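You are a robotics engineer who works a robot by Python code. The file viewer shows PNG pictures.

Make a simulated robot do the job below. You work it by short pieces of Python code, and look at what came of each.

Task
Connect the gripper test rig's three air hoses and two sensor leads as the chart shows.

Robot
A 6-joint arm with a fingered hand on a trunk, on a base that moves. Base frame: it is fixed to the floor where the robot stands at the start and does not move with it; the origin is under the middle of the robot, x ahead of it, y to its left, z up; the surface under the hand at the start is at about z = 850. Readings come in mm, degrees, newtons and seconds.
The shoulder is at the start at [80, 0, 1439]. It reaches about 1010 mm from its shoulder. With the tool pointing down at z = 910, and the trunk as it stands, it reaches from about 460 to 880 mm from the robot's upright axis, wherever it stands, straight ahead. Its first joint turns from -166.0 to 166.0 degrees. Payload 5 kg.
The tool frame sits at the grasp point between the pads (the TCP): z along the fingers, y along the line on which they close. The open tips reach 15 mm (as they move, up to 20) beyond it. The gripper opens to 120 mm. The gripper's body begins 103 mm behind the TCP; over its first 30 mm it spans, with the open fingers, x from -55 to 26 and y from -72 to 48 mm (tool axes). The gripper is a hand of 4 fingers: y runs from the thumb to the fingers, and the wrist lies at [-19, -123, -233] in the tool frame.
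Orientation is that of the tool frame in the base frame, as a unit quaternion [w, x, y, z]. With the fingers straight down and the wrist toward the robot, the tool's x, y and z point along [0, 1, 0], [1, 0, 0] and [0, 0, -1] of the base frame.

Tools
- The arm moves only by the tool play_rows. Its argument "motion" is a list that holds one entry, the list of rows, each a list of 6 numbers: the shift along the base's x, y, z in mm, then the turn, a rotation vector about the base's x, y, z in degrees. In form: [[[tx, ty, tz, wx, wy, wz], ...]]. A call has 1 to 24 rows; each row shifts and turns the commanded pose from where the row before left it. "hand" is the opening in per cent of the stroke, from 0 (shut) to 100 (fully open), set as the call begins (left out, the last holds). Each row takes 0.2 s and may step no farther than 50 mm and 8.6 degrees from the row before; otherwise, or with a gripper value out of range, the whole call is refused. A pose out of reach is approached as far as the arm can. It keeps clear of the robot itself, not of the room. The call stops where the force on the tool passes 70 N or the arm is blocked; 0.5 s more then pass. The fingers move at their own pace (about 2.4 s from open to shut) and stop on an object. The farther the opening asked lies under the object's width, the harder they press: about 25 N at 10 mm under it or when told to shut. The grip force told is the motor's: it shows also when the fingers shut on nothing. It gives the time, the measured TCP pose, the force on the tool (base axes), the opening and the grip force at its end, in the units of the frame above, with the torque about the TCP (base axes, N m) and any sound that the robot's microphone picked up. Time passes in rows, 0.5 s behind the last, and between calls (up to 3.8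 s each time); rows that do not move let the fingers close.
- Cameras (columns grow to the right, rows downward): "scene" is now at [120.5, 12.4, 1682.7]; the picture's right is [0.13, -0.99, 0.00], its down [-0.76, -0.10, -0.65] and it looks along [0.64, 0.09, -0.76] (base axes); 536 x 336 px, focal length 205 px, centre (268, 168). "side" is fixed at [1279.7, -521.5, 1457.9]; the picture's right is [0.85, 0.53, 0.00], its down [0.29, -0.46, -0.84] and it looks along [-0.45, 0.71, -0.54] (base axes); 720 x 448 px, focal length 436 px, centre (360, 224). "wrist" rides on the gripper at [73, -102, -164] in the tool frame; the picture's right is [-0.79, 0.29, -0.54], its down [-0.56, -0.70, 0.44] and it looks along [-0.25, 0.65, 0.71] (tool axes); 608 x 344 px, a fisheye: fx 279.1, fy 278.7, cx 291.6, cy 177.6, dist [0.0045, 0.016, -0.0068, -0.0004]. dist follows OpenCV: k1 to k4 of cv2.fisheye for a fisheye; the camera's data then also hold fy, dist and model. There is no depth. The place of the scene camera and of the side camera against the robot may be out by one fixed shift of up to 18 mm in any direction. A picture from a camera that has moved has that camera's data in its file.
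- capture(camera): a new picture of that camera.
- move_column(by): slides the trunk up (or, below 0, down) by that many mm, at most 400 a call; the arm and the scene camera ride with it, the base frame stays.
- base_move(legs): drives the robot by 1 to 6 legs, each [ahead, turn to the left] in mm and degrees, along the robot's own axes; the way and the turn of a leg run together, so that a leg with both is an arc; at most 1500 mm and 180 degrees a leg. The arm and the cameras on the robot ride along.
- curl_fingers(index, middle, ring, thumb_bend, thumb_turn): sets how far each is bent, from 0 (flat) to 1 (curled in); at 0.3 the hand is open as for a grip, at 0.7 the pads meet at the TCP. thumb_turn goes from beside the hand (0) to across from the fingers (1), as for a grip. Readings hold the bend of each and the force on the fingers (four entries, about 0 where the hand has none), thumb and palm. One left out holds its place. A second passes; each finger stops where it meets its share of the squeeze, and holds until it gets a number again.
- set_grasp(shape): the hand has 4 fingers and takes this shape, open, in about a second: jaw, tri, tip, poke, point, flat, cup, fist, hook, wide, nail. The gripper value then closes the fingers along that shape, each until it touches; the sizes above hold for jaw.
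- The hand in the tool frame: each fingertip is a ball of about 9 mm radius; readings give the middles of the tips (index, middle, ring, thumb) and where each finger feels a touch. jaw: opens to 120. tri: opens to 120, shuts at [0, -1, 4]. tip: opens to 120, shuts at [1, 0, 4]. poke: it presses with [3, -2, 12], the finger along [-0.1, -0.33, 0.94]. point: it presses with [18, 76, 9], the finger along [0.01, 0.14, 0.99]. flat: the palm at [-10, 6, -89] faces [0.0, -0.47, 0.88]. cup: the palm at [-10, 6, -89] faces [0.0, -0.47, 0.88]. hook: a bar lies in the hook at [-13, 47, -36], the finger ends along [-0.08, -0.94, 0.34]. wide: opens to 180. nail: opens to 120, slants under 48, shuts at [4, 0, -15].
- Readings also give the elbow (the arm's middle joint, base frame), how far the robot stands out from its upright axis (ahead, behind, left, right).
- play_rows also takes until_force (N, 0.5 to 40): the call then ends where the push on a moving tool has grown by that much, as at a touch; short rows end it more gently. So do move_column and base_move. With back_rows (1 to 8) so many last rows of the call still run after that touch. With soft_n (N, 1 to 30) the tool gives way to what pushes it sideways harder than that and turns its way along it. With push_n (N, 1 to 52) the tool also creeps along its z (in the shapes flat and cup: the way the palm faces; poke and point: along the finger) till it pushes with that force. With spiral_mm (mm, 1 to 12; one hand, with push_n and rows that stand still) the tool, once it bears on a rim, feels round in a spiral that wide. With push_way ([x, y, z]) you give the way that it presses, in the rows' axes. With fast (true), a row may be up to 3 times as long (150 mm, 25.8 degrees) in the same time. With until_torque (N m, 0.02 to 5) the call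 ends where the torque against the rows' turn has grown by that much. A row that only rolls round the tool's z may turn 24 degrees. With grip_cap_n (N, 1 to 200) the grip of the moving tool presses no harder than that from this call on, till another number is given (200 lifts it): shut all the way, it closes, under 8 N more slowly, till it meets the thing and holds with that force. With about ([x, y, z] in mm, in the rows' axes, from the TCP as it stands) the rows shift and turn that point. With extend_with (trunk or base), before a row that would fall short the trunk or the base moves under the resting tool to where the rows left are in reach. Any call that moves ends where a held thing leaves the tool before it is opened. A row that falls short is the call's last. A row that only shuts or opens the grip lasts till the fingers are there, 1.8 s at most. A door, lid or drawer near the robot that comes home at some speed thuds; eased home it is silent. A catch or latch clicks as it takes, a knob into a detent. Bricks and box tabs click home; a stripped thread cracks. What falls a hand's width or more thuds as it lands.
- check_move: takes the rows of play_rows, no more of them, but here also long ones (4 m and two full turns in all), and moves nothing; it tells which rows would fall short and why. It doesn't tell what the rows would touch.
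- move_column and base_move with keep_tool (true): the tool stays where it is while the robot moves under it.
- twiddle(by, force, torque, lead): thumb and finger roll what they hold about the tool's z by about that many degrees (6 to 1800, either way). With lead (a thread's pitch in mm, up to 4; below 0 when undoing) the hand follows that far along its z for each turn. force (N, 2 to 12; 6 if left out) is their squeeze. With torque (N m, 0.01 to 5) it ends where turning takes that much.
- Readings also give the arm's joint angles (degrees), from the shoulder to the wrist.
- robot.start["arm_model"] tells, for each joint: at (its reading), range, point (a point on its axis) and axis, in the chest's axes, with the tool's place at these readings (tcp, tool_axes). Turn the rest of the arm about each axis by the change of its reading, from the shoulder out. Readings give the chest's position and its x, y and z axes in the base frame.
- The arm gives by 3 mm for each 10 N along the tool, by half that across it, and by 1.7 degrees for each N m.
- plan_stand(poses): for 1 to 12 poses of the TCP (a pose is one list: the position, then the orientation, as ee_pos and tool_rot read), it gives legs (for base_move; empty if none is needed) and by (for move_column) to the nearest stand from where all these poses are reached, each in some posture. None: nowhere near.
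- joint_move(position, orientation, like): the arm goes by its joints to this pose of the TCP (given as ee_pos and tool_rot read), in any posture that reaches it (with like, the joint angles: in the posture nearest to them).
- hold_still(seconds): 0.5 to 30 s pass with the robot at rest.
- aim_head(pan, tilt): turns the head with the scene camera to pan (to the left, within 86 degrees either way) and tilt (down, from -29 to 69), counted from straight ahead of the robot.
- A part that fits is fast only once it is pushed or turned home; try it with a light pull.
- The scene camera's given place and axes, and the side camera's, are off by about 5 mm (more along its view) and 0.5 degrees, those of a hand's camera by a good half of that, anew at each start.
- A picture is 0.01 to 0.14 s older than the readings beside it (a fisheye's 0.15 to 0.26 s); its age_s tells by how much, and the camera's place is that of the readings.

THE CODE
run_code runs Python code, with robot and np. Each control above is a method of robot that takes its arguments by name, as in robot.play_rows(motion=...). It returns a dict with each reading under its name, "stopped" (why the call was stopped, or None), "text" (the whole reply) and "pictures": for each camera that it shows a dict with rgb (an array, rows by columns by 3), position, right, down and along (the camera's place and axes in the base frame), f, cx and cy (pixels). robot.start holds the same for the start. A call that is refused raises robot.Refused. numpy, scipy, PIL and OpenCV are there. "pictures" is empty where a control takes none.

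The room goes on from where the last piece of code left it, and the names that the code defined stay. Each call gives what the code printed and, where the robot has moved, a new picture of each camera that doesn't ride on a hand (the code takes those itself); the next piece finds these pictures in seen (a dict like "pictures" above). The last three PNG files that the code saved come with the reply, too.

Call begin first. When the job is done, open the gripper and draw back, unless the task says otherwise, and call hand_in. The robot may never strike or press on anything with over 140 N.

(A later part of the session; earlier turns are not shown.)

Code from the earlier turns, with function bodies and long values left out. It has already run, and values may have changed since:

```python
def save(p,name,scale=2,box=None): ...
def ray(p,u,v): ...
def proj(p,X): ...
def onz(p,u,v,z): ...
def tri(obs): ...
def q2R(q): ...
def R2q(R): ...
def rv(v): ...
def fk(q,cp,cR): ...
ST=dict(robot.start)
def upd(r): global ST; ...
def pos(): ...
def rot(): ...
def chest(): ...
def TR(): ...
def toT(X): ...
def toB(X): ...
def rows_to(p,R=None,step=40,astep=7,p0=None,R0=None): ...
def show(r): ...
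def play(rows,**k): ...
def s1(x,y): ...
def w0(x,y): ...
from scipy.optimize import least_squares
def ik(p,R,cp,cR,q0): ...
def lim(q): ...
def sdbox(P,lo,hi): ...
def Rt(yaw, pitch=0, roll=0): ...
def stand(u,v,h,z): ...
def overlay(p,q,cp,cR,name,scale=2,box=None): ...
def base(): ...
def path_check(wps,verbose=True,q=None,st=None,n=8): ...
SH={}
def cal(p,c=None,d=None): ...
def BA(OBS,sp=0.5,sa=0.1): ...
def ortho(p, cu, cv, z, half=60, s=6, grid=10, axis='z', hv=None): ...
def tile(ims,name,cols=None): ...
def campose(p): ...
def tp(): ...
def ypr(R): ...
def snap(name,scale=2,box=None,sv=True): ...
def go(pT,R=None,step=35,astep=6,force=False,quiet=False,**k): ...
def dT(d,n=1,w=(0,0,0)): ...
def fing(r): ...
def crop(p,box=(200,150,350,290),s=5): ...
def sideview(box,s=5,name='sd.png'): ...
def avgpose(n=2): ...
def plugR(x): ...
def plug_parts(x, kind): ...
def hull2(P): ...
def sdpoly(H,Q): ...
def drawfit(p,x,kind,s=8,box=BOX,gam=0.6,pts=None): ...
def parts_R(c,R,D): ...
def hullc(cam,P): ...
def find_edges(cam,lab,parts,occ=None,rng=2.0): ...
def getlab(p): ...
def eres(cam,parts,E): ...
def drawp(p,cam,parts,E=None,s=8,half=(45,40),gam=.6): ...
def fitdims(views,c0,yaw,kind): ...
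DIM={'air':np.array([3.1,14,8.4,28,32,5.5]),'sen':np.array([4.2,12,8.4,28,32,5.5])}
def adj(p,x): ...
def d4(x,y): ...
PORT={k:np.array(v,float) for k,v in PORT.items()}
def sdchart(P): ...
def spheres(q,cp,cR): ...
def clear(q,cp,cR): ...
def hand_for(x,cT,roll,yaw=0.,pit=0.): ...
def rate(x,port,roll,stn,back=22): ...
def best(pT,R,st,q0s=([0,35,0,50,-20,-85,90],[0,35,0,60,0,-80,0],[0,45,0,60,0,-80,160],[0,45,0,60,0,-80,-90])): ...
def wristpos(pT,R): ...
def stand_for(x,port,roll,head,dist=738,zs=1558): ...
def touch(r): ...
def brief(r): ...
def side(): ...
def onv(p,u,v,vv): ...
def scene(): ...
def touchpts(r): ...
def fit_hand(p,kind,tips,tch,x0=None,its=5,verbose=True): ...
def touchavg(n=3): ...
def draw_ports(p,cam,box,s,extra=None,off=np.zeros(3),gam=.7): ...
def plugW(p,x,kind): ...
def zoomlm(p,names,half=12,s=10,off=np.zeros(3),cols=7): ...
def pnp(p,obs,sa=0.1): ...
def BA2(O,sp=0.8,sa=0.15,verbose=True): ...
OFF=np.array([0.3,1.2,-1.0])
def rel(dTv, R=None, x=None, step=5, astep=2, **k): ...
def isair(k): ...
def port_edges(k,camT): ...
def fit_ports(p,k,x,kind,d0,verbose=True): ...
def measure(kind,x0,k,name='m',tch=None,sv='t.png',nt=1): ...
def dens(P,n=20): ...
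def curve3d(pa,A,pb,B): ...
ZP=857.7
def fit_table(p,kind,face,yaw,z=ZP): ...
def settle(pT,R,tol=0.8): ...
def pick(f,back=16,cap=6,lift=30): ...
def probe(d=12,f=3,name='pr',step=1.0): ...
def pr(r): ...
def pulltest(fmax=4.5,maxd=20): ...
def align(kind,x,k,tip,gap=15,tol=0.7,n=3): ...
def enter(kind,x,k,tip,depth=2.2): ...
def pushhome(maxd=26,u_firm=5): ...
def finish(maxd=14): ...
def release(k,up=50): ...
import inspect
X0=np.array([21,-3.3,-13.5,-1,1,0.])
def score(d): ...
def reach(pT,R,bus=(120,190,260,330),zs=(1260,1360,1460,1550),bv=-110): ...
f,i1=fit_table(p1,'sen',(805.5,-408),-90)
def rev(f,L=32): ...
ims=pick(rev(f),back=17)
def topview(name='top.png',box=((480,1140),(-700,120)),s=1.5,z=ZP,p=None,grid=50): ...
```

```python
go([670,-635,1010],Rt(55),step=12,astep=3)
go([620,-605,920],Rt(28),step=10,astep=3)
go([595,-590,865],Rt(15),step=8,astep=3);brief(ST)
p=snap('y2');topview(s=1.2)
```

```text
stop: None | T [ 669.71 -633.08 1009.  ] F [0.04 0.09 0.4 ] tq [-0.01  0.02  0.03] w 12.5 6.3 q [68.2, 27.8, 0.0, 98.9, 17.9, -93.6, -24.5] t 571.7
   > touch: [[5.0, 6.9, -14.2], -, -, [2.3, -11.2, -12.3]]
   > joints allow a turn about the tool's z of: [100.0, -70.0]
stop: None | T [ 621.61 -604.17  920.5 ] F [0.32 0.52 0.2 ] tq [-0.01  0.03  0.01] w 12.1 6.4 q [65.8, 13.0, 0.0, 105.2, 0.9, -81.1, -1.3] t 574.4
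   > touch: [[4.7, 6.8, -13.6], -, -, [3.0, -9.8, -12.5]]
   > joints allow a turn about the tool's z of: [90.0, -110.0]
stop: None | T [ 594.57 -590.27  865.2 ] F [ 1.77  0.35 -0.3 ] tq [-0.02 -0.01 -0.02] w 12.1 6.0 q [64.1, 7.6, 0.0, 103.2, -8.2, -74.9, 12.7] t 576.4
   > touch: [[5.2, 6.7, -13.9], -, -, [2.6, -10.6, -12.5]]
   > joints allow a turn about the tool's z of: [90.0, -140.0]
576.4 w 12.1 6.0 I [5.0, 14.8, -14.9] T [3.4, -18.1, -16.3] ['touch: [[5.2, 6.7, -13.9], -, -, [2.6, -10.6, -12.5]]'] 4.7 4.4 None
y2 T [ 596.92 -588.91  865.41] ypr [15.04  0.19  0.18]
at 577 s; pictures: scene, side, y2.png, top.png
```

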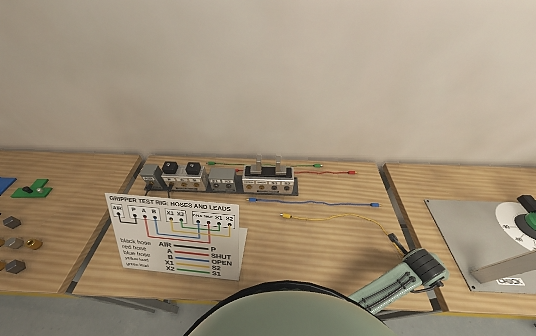

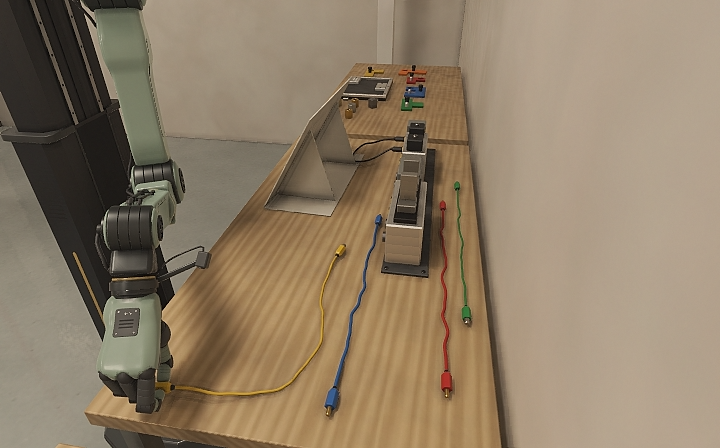

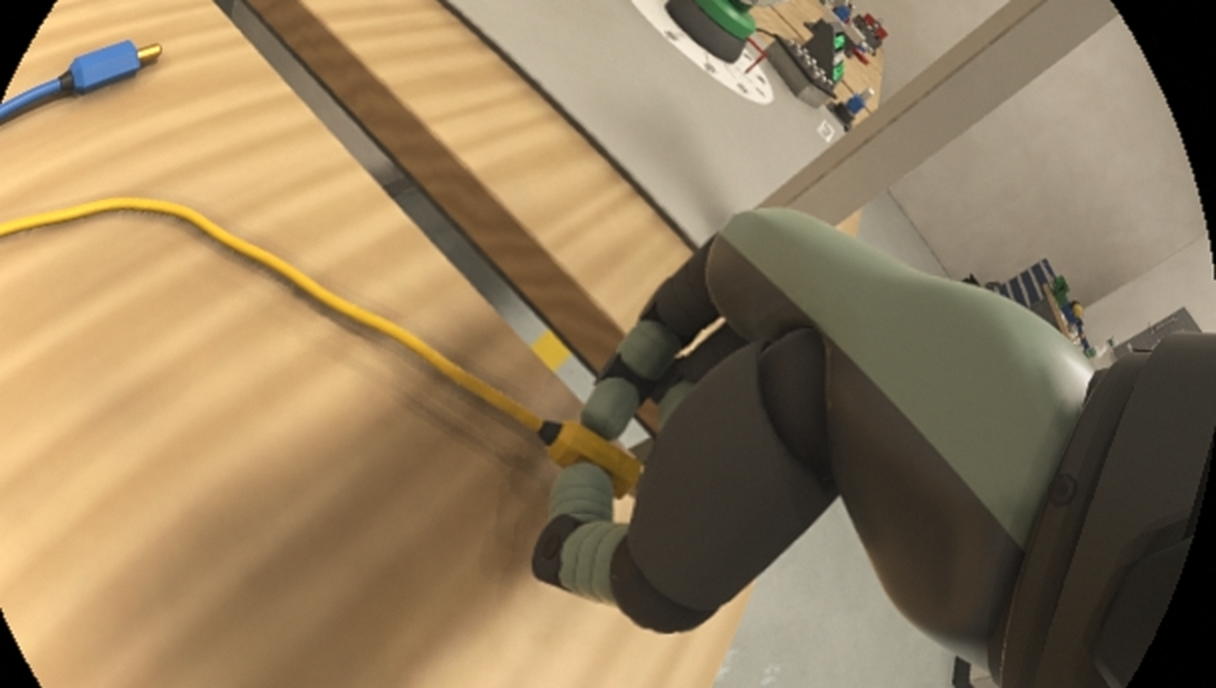

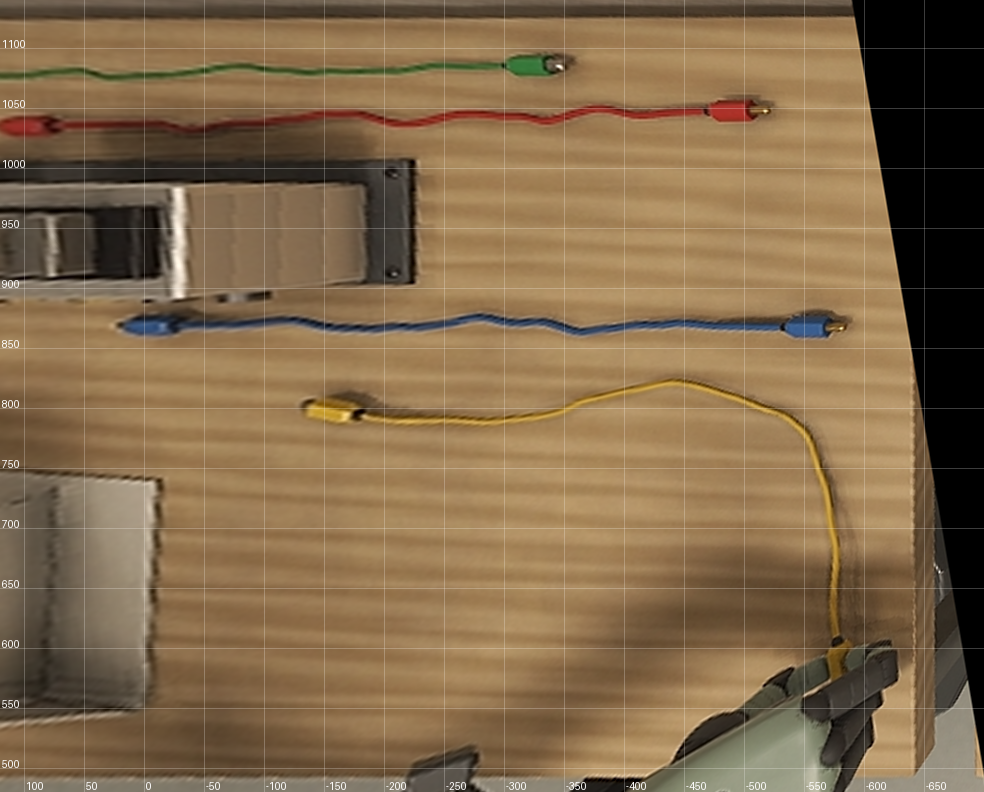

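```python
def putdown(up=60):
    p0,R0=tp();z=toT(p0)[2]
    r=play(dT([0,0,846-z],max(2,int((z-846)/4)))+[[0]*6]);pr(r)
    r=play([[0]*6]*6,hand=24);
    r=play(dT([0,0,10],3)+dT([0,0,up-10],5));show(r)
go([590,-565,860],Rt(22),step=6,astep=3)
putdown(70)
topview('top0.png',s=1.0)
go([797,-160,925],Rt(84),step=25)
p=snap('y3');ortho(p,797,-143,ZP,half=50,s=7).save('o.png')
```

```text
stop: None | T [ 590.7  -567.23  859.7 ] F [-0.18  0.62 -0.4 ] tq [-0.01  0.04  0.  ] w 12.1 6.3 q [65.7, 3.8, 0.0, 106.6, -2.7, -73.4, 4.9] t 578.3
   > touch: [[5.0, 5.5, -14.3], -, -, [2.9, -9.6, -14.0]]
   > joints allow a turn about the tool's z of: [90.0, -120.0]
u 589.4 F [ 0.39 -0.38  0.7 ] w 12.1 5.8 ff [4.7, 0.1, 0.0, 0.0, 4.3, 0.0] ['touch: [[4.6, 6.8, -13.8], -, -, [2.5, -9.8, -13.2]]']
stop: None | T [ 589.33 -566.34  914.3 ] F [ 0.35  0.07 -0.4 ] tq [ 0.03 -0.02  0.  ] w 28.7 0.1 q [65.9, 6.3, 0.0, 113.4, -2.5, -82.6, 4.4] t 583.5
   > joints allow a turn about the tool's z of: [80.0, -100.0]
stop: None | T [ 800.79 -161.66  924.7 ] F [0.04 0.09 0.2 ] tq [ 0.02  0.04 -0.04] w 28.7 0.1 q [13.1, -1.4, 0.0, 124.4, 2.6, -86.2, -4.5] t 587.8
   > joints allow a turn about the tool's z of: [70.0, -70.0]
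y3 T [ 800.11 -163.21  925.32] ypr [84.24  0.38  0.03]
at 588 s; pictures: scene, side, top0.png, y3.png, o.png
```

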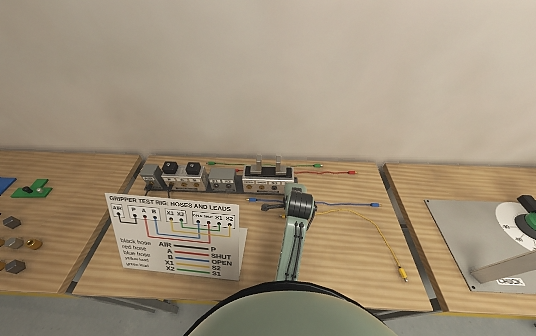

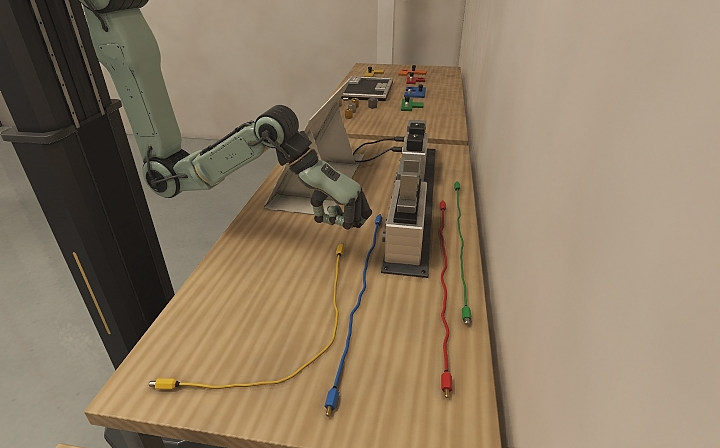

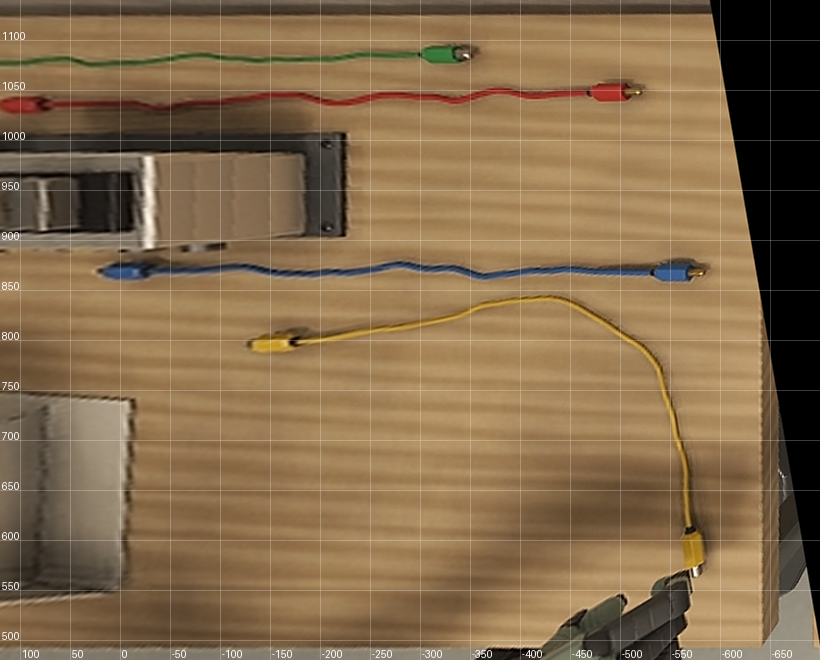

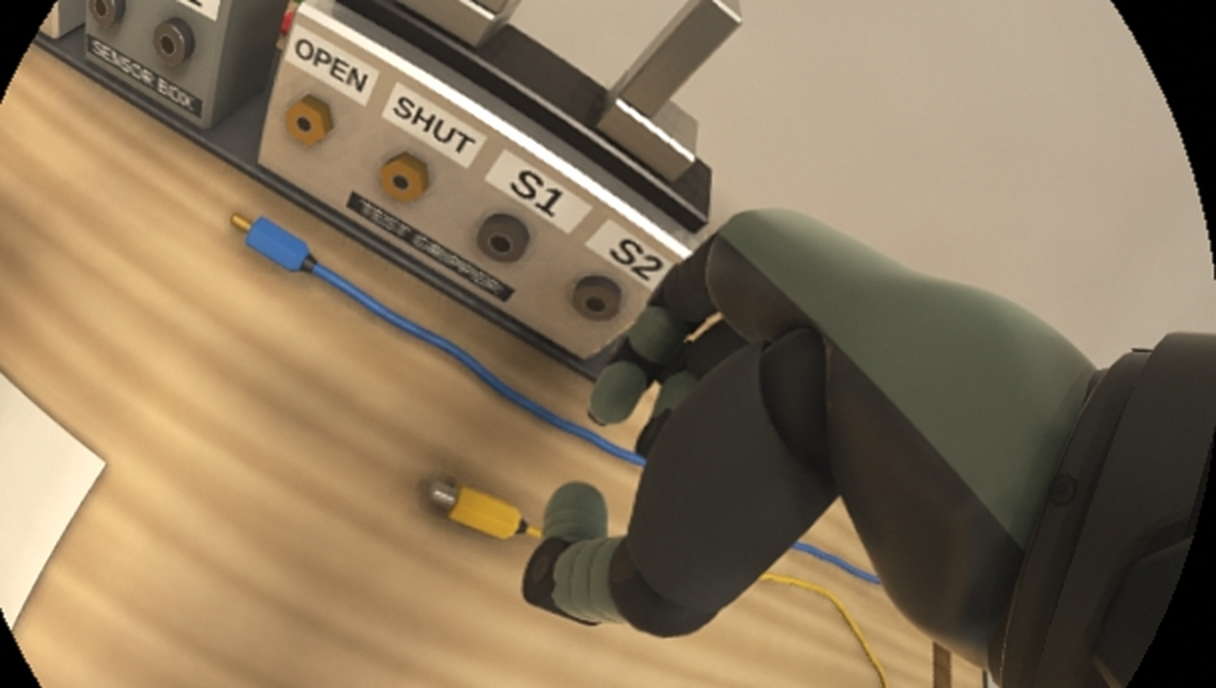

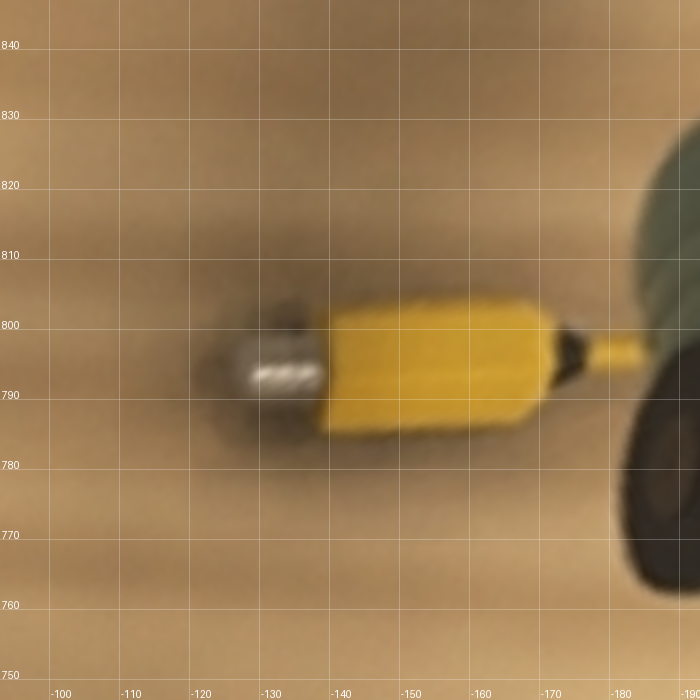

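```python
f,i1=fit_table(p,'sen',(794,-139),93)
ims=pick(f,back=17)
tile([i1.resize((500,440))]+ims,'t.png')
```

```text
table fit [ 793.73 -139.59   93.62] ee-cam [ 0.62  1.15 -0.42]
stop: stopped in row 10: the force on the tool changed by as much as was asked; the commanded pose now lies on the row's line, as far along as the tool got | T [ 796.57 -160.88  844.1 ] F [0.73 0.46 0.5 ] tq [0.01 0.01 0.02] w 29.4 0.2 q [16.6, -4.9, 0.0, 113.7, 11.1, -73.3, -17.5] t 594.6
   > touch: [[8.0, 18.2, -6.6], -, -, -]
   > joints allow a turn about the tool's z of: [100.0, -90.0]
   > stopped in row 10: the force on the tool changed by as much as was asked; the commanded pose now lies on the row's line, as far along as the tool got
pk0 T [ 796.63 -161.88  846.05] ypr [93.51  0.07 -0.1 ]
598.2 w 11.8 5.8 I [4.1, 12.8, -15.0] T [3.2, -19.1, -16.7] ['touch: [[5.5, 5.8, -12.6], -, -, [3.9, -12.8, -14.2]]'] 5.9 6.0 None
pk1 T [ 796.07 -159.13  843.99] ypr [93.53  0.07 -0.07]
600.1 w 11.5 6.0 I [4.1, 12.8, -15.0] T [2.0, -18.6, -15.8] ['touch: [[4.1, 6.3, -14.3], -, -, [2.5, -10.9, -13.0]]'] 4.9 4.3 None
pk2 T [ 796.49 -161.62  873.24] ypr [93.46 -0.08 -0.1 ]
at 601 s; pictures: scene, side, t.png
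```

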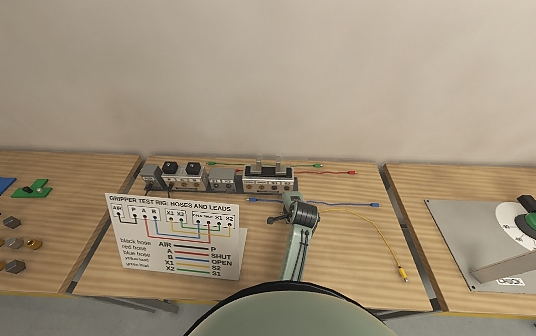

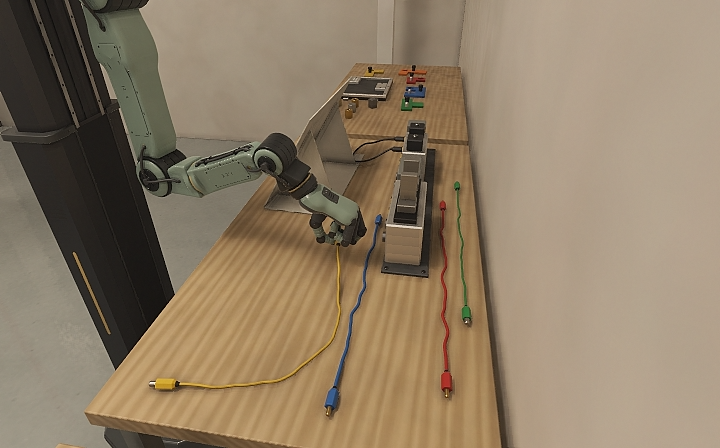

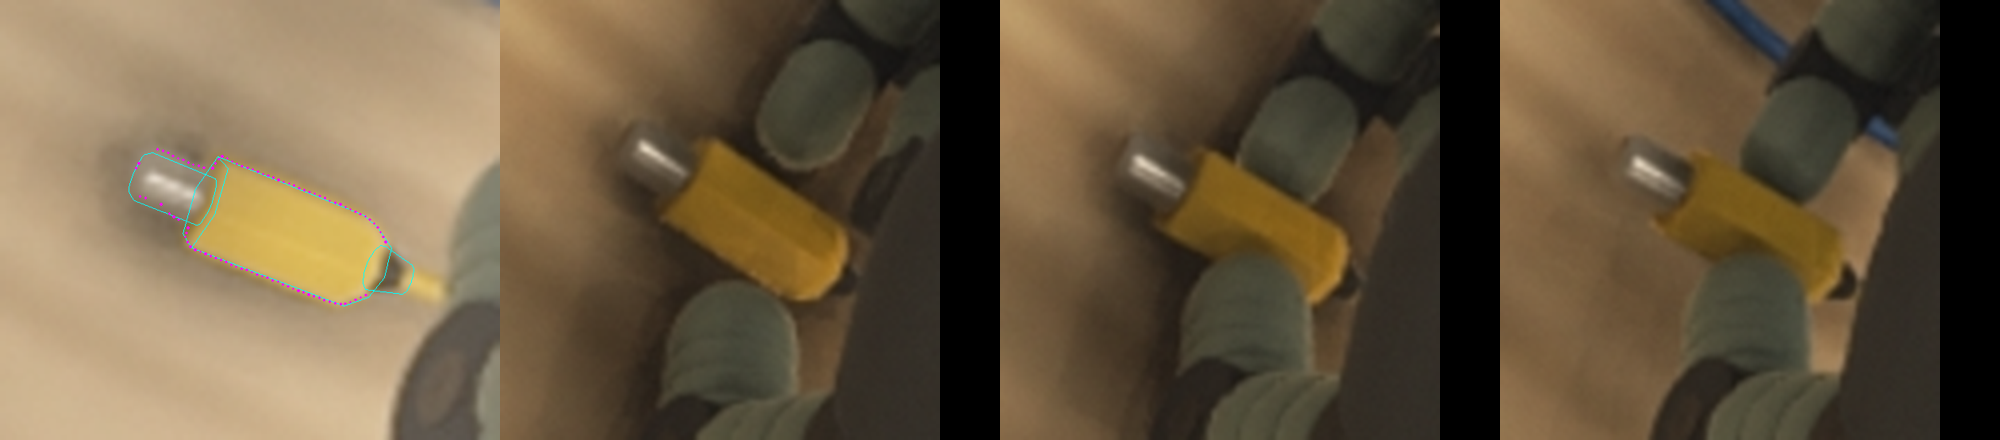

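```python
go([800,-175,925],Rt(70),step=10,astep=4)
r=upd(robot.move_column(by=1556-toT(chest()[0])[2],keep_tool=True));show(r);print(toT(chest()[0]),base())
p=snap('y4',sv=False);x,i1=fit_hand(p,'sen',ST['fingertips'],(touchpts(ST)+touchavg(1))/2,X0);i1.save('t.png')
c=toT(chest()[0])
for roll in (8,12,16):
    for du in (-30,-15,0,15): print(roll,du,rate(x,'X1',roll,(c[0]+du,c[1],base()[2],c[2])))
```

```text
stop: None | T [ 801.03 -172.58  924.3 ] F [ 0.75 -0.53 -0.1 ] tq [0.01 0.03 0.01] w 11.5 5.8 q [10.0, -1.6, 0.0, 124.5, -7.4, -86.6, 10.4] t 602.2
   > touch: [[4.9, 7.5, -14.1], -, -, [4.4, -10.7, -12.7]]
   > joints allow a turn about the tool's z of: [60.0, -90.0]
stop: None | T [ 800.49 -173.11  922.4 ] F [-0.34 -0.29 -0.4 ] tq [ 0.01 -0.04 -0.01] w 11.5 6.4 q [10.0, -6.5, 0.0, 104.9, -8.3, -62.3, 13.7] t 604.8
   > touch: [[4.9, 7.1, -13.7], -, -, [3.8, -10.9, -12.7]]
[ 268.26 -106.25 1554.  ] [ 269.88 -110.17    2.4 ]
y4 T [ 799.82 -172.77  924.06] ypr [69.99  0.12  0.09]
  fit 76.5 [ 24.4   -6.26 -18.48  -2.9    6.12   3.64]
  fit 76.2 [ 24.39  -6.25 -18.48  -2.92   6.15   3.7 ]
  fit 73.2 [ 24.72  -6.88 -19.64  -5.62   8.27 -10.5 ]
  tip [ 36.32  -6.86 -19.76] touch mid [  4.45  -2.12 -13.72]
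8 -30 None
8 -15 None
8 0 None
8 15 {'elb': 20, 'lim': 16, 'chart': (21, 'fore'), 'rig': (3, 'index'), 'q7': 127, 'plugs': (134, 'thumb')}
12 -30 None
12 -15 None
12 0 {'elb': 20, 'lim': 18, 'chart': (24, 'fore'), 'rig': (3, 'index'), 'q7': 125, 'plugs': (138, 'thumb')}
12 15 {'elb': 33, 'lim': 15, 'chart': (16, 'fore'), 'rig': (3, 'index'), 'q7': 124, 'plugs': (138, 'thumb')}
16 -30 None
16 -15 {'elb': 17, 'lim': 15, 'chart': (27, 'fore'), 'rig': (2, 'index'), 'q7': 123, 'plugs': (143, 'thumb')}
16 0 {'elb': 32, 'lim': 18, 'chart': (18, 'fore'), 'rig': (2, 'index'), 'q7': 122, 'plugs': (143, 'thumb')}
16 15 {'elb': 40, 'lim': 15, 'chart': (12, 'fore'), 'rig': (2, 'index'), 'q7': 121, 'plugs': (143, 'thumb')}
at 606 s; pictures: scene, side, t.png
```

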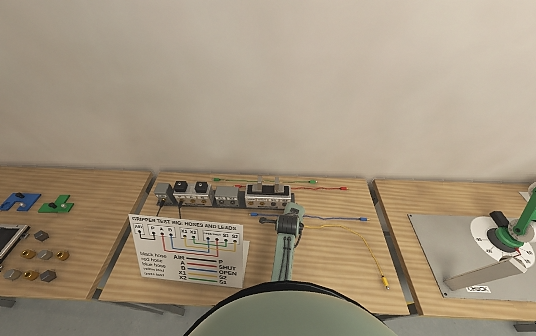

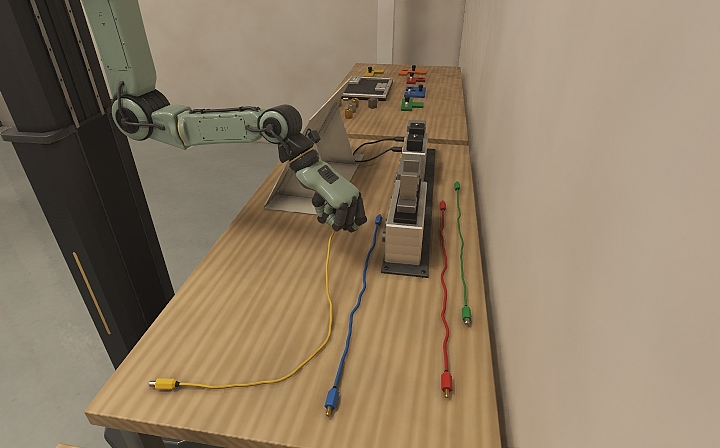

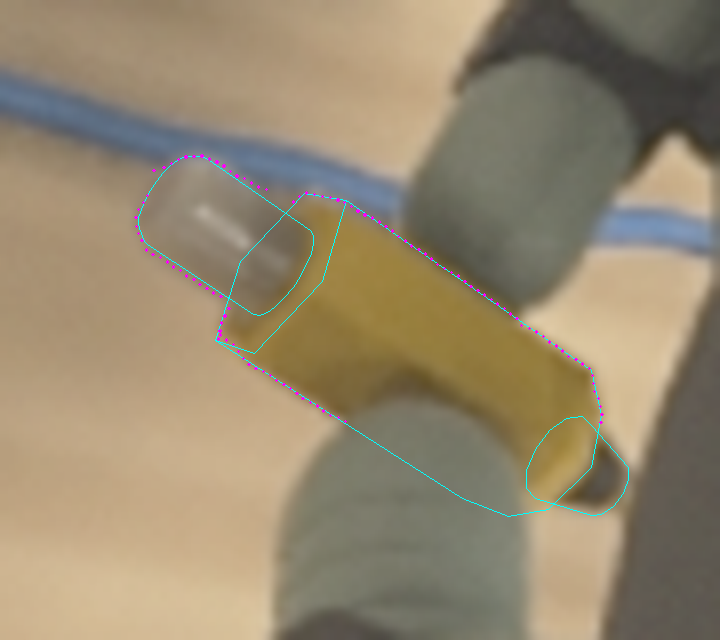

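```python
def dimfit(p,x0,kind,z=ZP):
    cam=cal(p);lab=getlab(p);x=np.r_[x0,DIM[kind]]
    P=lambda x:parts_R(toB([x[0],x[1],z]),TR()@rv([0,0,x[2]]),x[3:])
    for rng in (2,1.5,1.5,1.2):
        E=find_edges(cam,lab,P(x),None,rng);xx=x.copy()
        x=least_squares(lambda x:np.r_[eres(cam,P(x),E)/.3,(x-xx)/[3,3,5,.5,1,1,2,2,1]],x,loss='soft_l1').x
    print(x);return drawp(p,cam,P(x),E,s=8)
ims=[dimfit(SH['y1'],[805.4,-408,-90],'sen'),dimfit(SH['y3'],[793.7,-139.6,93.6],'sen')]
ims.append(dimfit(SH['y3'],[868,9,90],'air'))
tile(ims,'t.png')
print([touchpts(upd(robot.hold_still(seconds=0.5))).round(1).tolist() for i in range(4)],ST['fingertips'])
```

```text
[ 805.3  -407.95  -90.46    2.72   11.53    8.88   27.48   30.83    6.24]
[ 794.43 -141.01   91.62    3.4    13.46    8.86   25.6    29.6     5.15]
[866.69   8.59  90.19   1.47  13.3    8.91  27.3   31.75   5.44]
[[[5.4, 6.5, -13.7], [4.2, -11.2, -13.1]], [[5.0, 6.7, -14.4], [4.1, -10.7, -13.3]], [[5.5, 6.5, -14.2], [4.3, -11.0, -12.6]], [[4.6, 7.4, -14.0], [3.9, -10.4, -12.8]]] [[4.1, 12.8, -15.0], [-10.5, -3.6, -70.3], [-33.1, -4.9, -78.3], [3.6, -18.9, -17.2]]
at 608 s; pictures: scene, side
```

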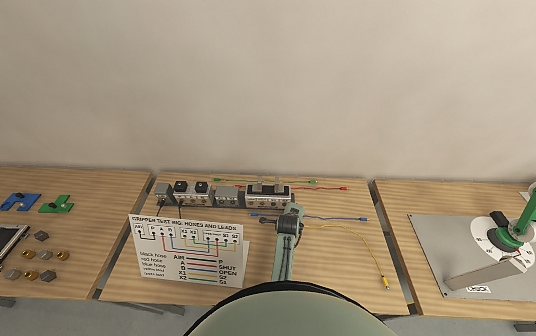

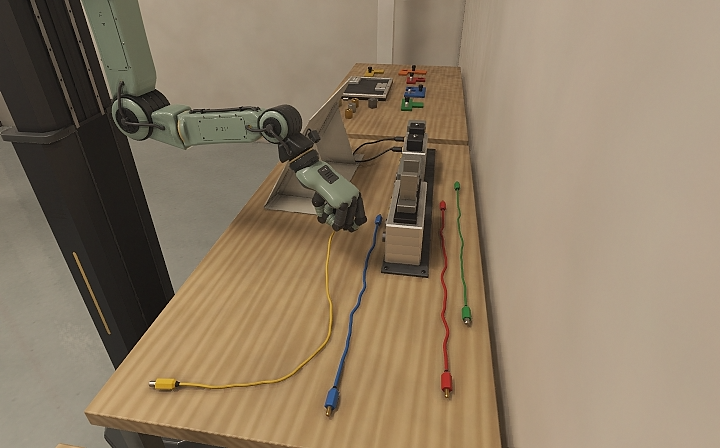

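```python
DIM['blk']=DIM['air'].copy();DIM['air']=np.array([3.1,14,8.85,27.5,31.5,5.6]);DIM['sen']=np.array([4.5,12,8.85,27.5,31.5,5.6])
src=inspect.getsource(fit_hand).replace("return np.r_[d/1.0,(x[3]+3)/10]","return np.r_[d/[1,.25,.7],(x[3]+2.5)/3]").replace("def fit_hand","def fit_hand")
FH=src;exec(src)
tch=touchavg(3);print(tch)
p=snap('y4',sv=False);x,i1=fit_hand(p,'sen',ST['fingertips'],tch,X0)
tile([i1,ims[0].resize((560,500)),ims[1].resize((560,500))],'t.png',2)
```

```text
[[  4.7    7.13 -13.8 ]
 [  3.9  -11.   -13.  ]]
y4 T [ 799.81 -172.79  924.27] ypr [69.99  0.12  0.09]
  fit 74.8 [ 22.65  -3.31 -13.6   -0.46   1.52   0.79]
  fit 74.6 [ 22.65  -3.31 -13.6   -0.42   1.46   0.76]
  fit 74.0 [ 22.54  -3.25 -13.87  -2.53   3.24  -8.19]
  tip [ 34.65  -3.41 -13.92] touch mid [  4.3   -1.93 -13.4 ]
at 610 s; pictures: scene, side, t.png
```

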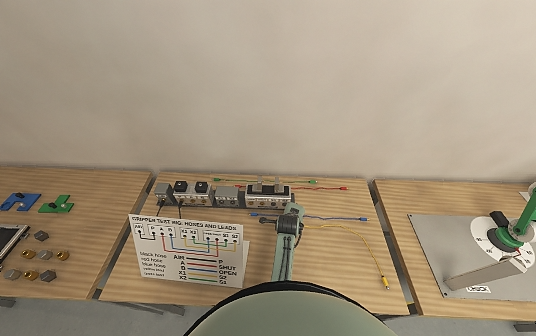

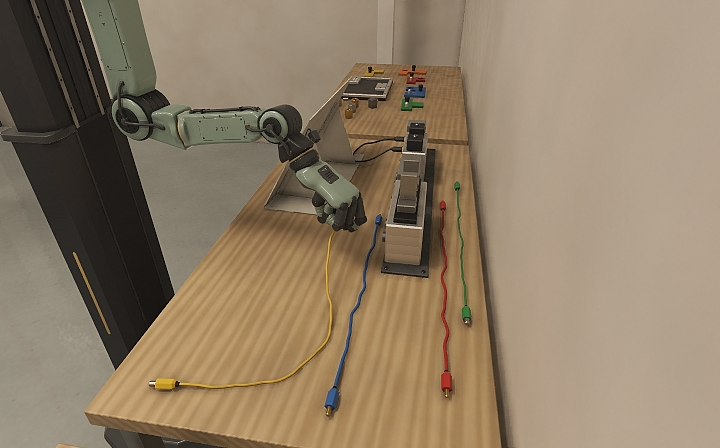

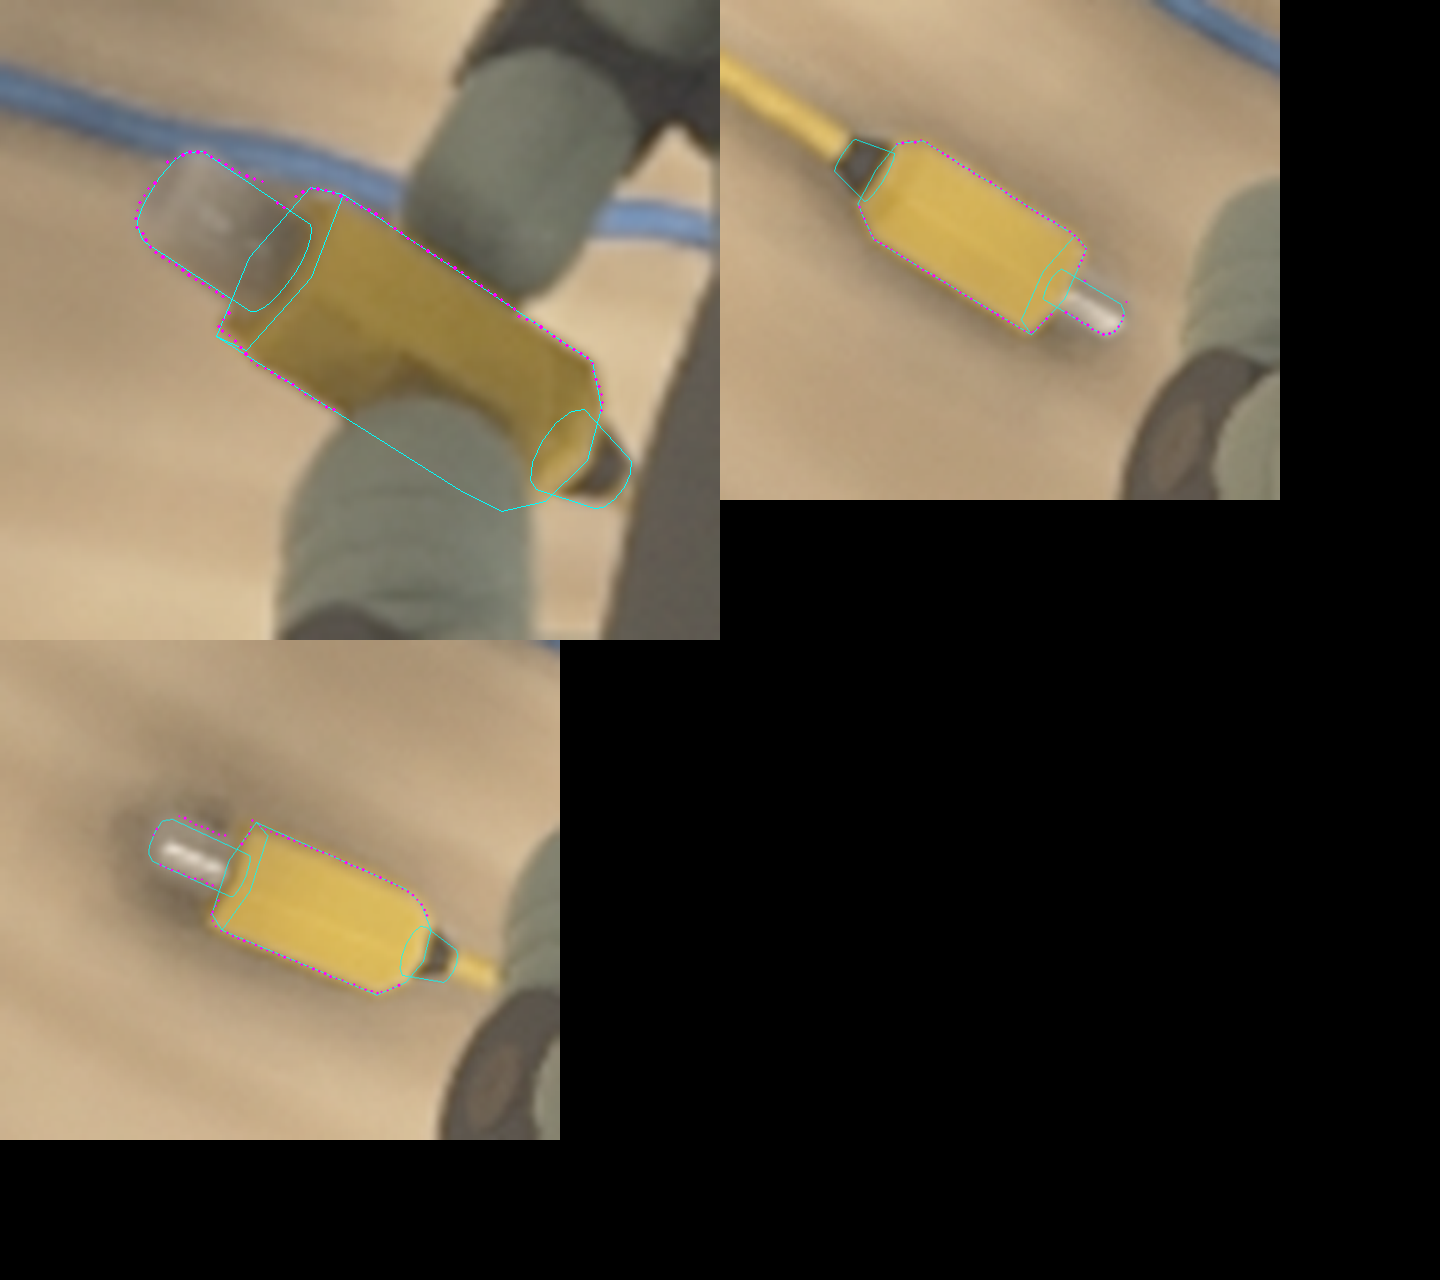

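```python
DIM['sen'][0]=4.7
pT,R=hand_for(x,PORT['X1']-OFF-[33,0,0],14,pit=-1)
wps=[([815,-150,925],Rt(30,0,8)),([828,-90,925],Rt(5,0,14)),([835,40,920],R),([838,140,910],R),(pT,R)]
ok=path_check(wps);print(ok)
if ok:
    for w in wps: go(*w,step=11,astep=4,quiet=True)
    brief(ST);show(ST)
    x,c,a,tip=measure('sen',x,'X1','mX1')
```

```text
wp [ 815 -150  925] q [-1, 4, 0, 97, -26, -87, 61] lim 28.5 err 0.0 {'chart': (48, 'fore'), 'wall': (261, 'index'), 'table': (86, 'index'), 'rig': (34, 'index'), 'next': (517, 'curled'), 'plugs': (408, 'cam')}
  wp [828 -90 925] q [-7, 12, 0, 88, -23, -100, 90] lim 14.6 err 0.0 {'chart': (17, 'fore'), 'wall': (213, 'cam'), 'table': (82, 'index'), 'rig': (33, 'cam'), 'next': (517, 'curled'), 'plugs': (386, 'thumb')}
  wp [835  40 920] q [-21, 19, 0, 76, -21, -105, 110] lim 10.4 err 0.0 {'chart': (-2, 'fore'), 'wall': (199, 'cam'), 'table': (77, 'index'), 'rig': (33, 'cam'), 'next': (517, 'curled'), 'plugs': (259, 'thumb')}
  wp [838 140 910] q [-31, 28, 0, 61, -19, -102, 121] lim 10.4 err 0.0 {'chart': (-2, 'fore'), 'wall': (196, 'cam'), 'table': (67, 'index'), 'rig': (33, 'cam'), 'next': (517, 'curled'), 'plugs': (162, 'thumb')}
  wp [841. 155. 896.] q [-32, 30, 0, 54, -19, -98, 123] lim 10.4 err 0.0 {'chart': (-2, 'fore'), 'wall': (192, 'cam'), 'table': (53, 'index'), 'rig': (33, 'cam'), 'next': (517, 'curled'), 'plugs': (143, 'thumb')}
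False
at 610 s; pictures: none, as the robot has not moved
```

```python
def ev(pT,R,st=None,q=None):
    st=chest() if st is None else st
    q=best(pT,R,st)
    if q is None: return None
    c=clear(q,*st);return dict(lim=int(lim(q)),el=int(q[3]),q6=int(q[5]),chart=c['chart'],rig=c['rig'][0])
for v in (-40,40,100,155):
    for u in (835,850):
        print(v,u,[ (z,ro,(lambda d:d and (d['chart'][0],d['lim']))(ev([u,v,z],Rt(0,0,ro)))) for z in (900,930,960,990) for ro in (5,14)])
```

```text
-40 835 [(900, 5, (-23, 13)), (900, 14, (-15, 15)), (930, 5, (-4, 9)), (930, 14, (2, 10)), (960, 5, (12, 5)), (960, 14, (20, 6)), (990, 5, (29, 1)), (990, 14, (36, 1))]
-40 850 [(900, 5, (-20, 15)), (900, 14, (-12, 16)), (930, 5, (-3, 10)), (930, 14, (3, 11)), (960, 5, (13, 6)), (960, 14, (20, 7)), (990, 5, (28, 2)), (990, 14, (34, 2))]
40 835 [(900, 5, (-17, 12)), (900, 14, (-12, 13)), (930, 5, (1, 7)), (930, 14, (5, 9)), (960, 5, (17, 3)), (960, 14, (22, 4)), (990, 5, None), (990, 14, (38, 0))]
40 850 [(900, 5, (-13, 13)), (900, 14, (-10, 15)), (930, 5, (2, 9)), (930, 14, (6, 10)), (960, 5, (19, 4)), (960, 14, (22, 5)), (990, 5, (34, 0)), (990, 14, (37, 1))]
100 835 [(900, 5, (-9, 12)), (900, 14, (-7, 14)), (930, 5, (8, 7)), (930, 14, (10, 9)), (960, 5, (24, 3)), (960, 14, (27, 4)), (990, 5, None), (990, 14, (42, 0))]
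100 850 [(900, 5, (-3, 14)), (900, 14, (-3, 15)), (930, 5, (11, 9)), (930, 14, (12, 10)), (960, 5, (27, 4)), (960, 14, (27, 5)), (990, 5, (42, 0)), (990, 14, (42, 1))]
155 835 [(900, 5, (2, 15)), (900, 14, (0, 15)), (930, 5, (17, 9)), (930, 14, (17, 10)), (960, 5, (34, 4)), (960, 14, (34, 5)), (990, 5, None), (990, 14, (49, 1))]
155 850 [(900, 5, (12, 17)), (900, 14, (6, 17)), (930, 5, (23, 11)), (930, 14, (21, 12)), (960, 5, (38, 6)), (960, 14, (36, 7)), (990, 5, (52, 1)), (990, 14, (50, 2))]
at 610 s; pictures: none, as the robot has not moved
```

```python
def st_shift(du=0,dh=0,dz=0):
    cp,cR=chest();b=base();Rz=rv([0,0,dh]);o=toB([b[0],b[1],0])
    return o+Rz@(cp-o)+Rz@cR[:,0]*du*np.array([1,1,0])+[0,0,dz],Rz@cR
def rate2(x,k,roll,st,pit=-1,back=30,over=8):
    a=ev(*hand_for(x,PORT[k]-[back,0,0],roll,pit=pit),st);b=ev(*hand_for(x,PORT[k]+[over,0,0],roll,pit=pit),st);c=ev(*hand_for(x,PORT[k],roll,pit=pit),st)
    if a is None or b is None: return None
    return dict(chart=a['chart'][0],chart_seat=c['chart'][0],el=(a['el'],c['el'],b['el']),lim=a['lim'],rig=c['rig'])
for roll in (8,14,20,26):
    for du in (0,-15,-30,-45,-60): 
        d=rate2(x,'X1',roll,st_shift(du))
        if d: print(roll,du,d)
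```

```text
8 0 {'chart': 6, 'chart_seat': 31, 'el': (44, 30, 24), 'lim': 17, 'rig': 4}
14 0 {'chart': 2, 'chart_seat': 20, 'el': (52, 42, 38), 'lim': 17, 'rig': 3}
14 -15 {'chart': 8, 'chart_seat': 29, 'el': (47, 34, 29), 'lim': 20, 'rig': 3}
20 0 {'chart': 0, 'chart_seat': 13, 'el': (58, 49, 46), 'lim': 18, 'rig': 3}
20 -15 {'chart': 5, 'chart_seat': 20, 'el': (54, 43, 40), 'lim': 20, 'rig': 3}
20 -30 {'chart': 10, 'chart_seat': 30, 'el': (49, 36, 32), 'lim': 22, 'rig': 3}
20 -45 {'chart': 15, 'chart_seat': 42, 'el': (43, 26, 14), 'lim': 25, 'rig': 3}
26 0 {'chart': -2, 'chart_seat': 8, 'el': (63, 54, 52), 'lim': 20, 'rig': 1}
26 -15 {'chart': 1, 'chart_seat': 14, 'el': (59, 49, 46), 'lim': 21, 'rig': 1}
26 -30 {'chart': 6, 'chart_seat': 22, 'el': (54, 44, 40), 'lim': 23, 'rig': 1}
26 -45 {'chart': 11, 'chart_seat': 31, 'el': (49, 36, 32), 'lim': 26, 'rig': 1}
26 -60 {'chart': 16, 'chart_seat': 44, 'el': (43, 26, 11), 'lim': 28, 'rig': 1}
at 610 s; pictures: none, as the robot has not moved
```

```python
r=upd(robot.base_move(legs=[[-33,0]],keep_tool=True));show(r);print(base(),toT(chest()[0]))
print(rate2(x,'X1',18,chest()))
pT,R=hand_for(x,PORT['X1']-OFF-[29,0,0],18,pit=-1)
wps=[([815,-160,945],Rt(30,0,10)),([838,-90,965],Rt(3,0,18)),([845,40,965],R),([846,155,955],R),(pT,R)]
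ok=path_check(wps);print(ok)
if ok:
    for w in wps[:-1]: go(*w,step=11,astep=4,quiet=True)
    brief(ST);show(ST);p=snap('y5');sideview((200,60,520,300),5)
```

```text
stop: None | T [ 800.22 -171.92  924.2 ] F [-0.73 -0.46  0.3 ] tq [ 0.    0.   -0.06] w 11.3 6.4 q [9.0, -2.0, 0.0, 100.4, -9.0, -62.6, 14.8] t 611.2
   > touch: [[5.6, 6.6, -14.0], -, -, [3.8, -11.5, -12.9]]
[ 234.25 -109.69    1.8 ] [ 234.28 -107.54 1554.7 ]
{'chart': 13, 'chart_seat': 37, 'el': (45, 30, 23), 'lim': 23, 'rig': 3}
  wp [ 815 -160  945] q [2, 9, 0, 93, -23, -89, 58] lim 26.3 err 0.0 {'chart': (50, 'cam'), 'wall': (261, 'index'), 'table': (92, 'index'), 'rig': (37, 'index'), 'next': (515, 'curled'), 'plugs': (425, 'cam')}
  wp [838 -90 965] q [-4, 19, 0, 85, -20, -104, 89] lim 10.8 err 0.0 {'chart': (50, 'cam'), 'wall': (200, 'cam'), 'table': (92, 'index'), 'rig': (37, 'index'), 'next': (515, 'curled'), 'plugs': (402, 'thumb')}
  wp [845  40 965] q [-18, 25, 0, 75, -18, -107, 106] lim 8.2 err 0.0 {'chart': (30, 'fore'), 'wall': (189, 'cam'), 'table': (92, 'index'), 'rig': (37, 'index'), 'next': (515, 'curled'), 'plugs': (278, 'thumb')}
  wp [846 155 955] q [-28, 33, 0, 59, -16, -103, 118] lim 8.2 err 0.0 {'chart': (30, 'fore'), 'wall': (188, 'cam'), 'table': (92, 'index'), 'rig': (37, 'index'), 'next': (515, 'curled'), 'plugs': (168, 'thumb')}
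  wp [845. 156. 896.] q [-28, 35, 0, 46, -16, -92, 122] lim 8.2 err 0.0 {'chart': (13, 'fore'), 'wall': (188, 'cam'), 'table': (50, 'index'), 'rig': (32, 'index'), 'next': (515, 'curled'), 'plugs': (147, 'thumb')}
True
621.6 w 11.1 6.0 I [4.1, 12.8, -15.0] T [3.0, -17.7, -17.2] ['touch: [[4.8, 6.5, -12.3], -, -, [4.4, -10.4, -13.1]]'] 3.6 3.7 None
stop: None | T [844.62 154.76 954.  ] F [-0.1 -0.5 -0.7] tq [-0.   -0.03  0.  ] w 11.1 6.0 q [-28.4, 33.2, 0.0, 59.9, -16.2, -103.2, 118.6] t 621.6
   > touch: [[4.8, 6.5, -12.3], -, -, [4.4, -10.4, -13.1]]
   > joints allow a turn about the tool's z of: [40.0, -210.0]
y5 T [844.64 155.82 953.76] ypr [-0.5   0.69 18.12]
at 622 s; pictures: scene, side, y5.png, sd.png
```

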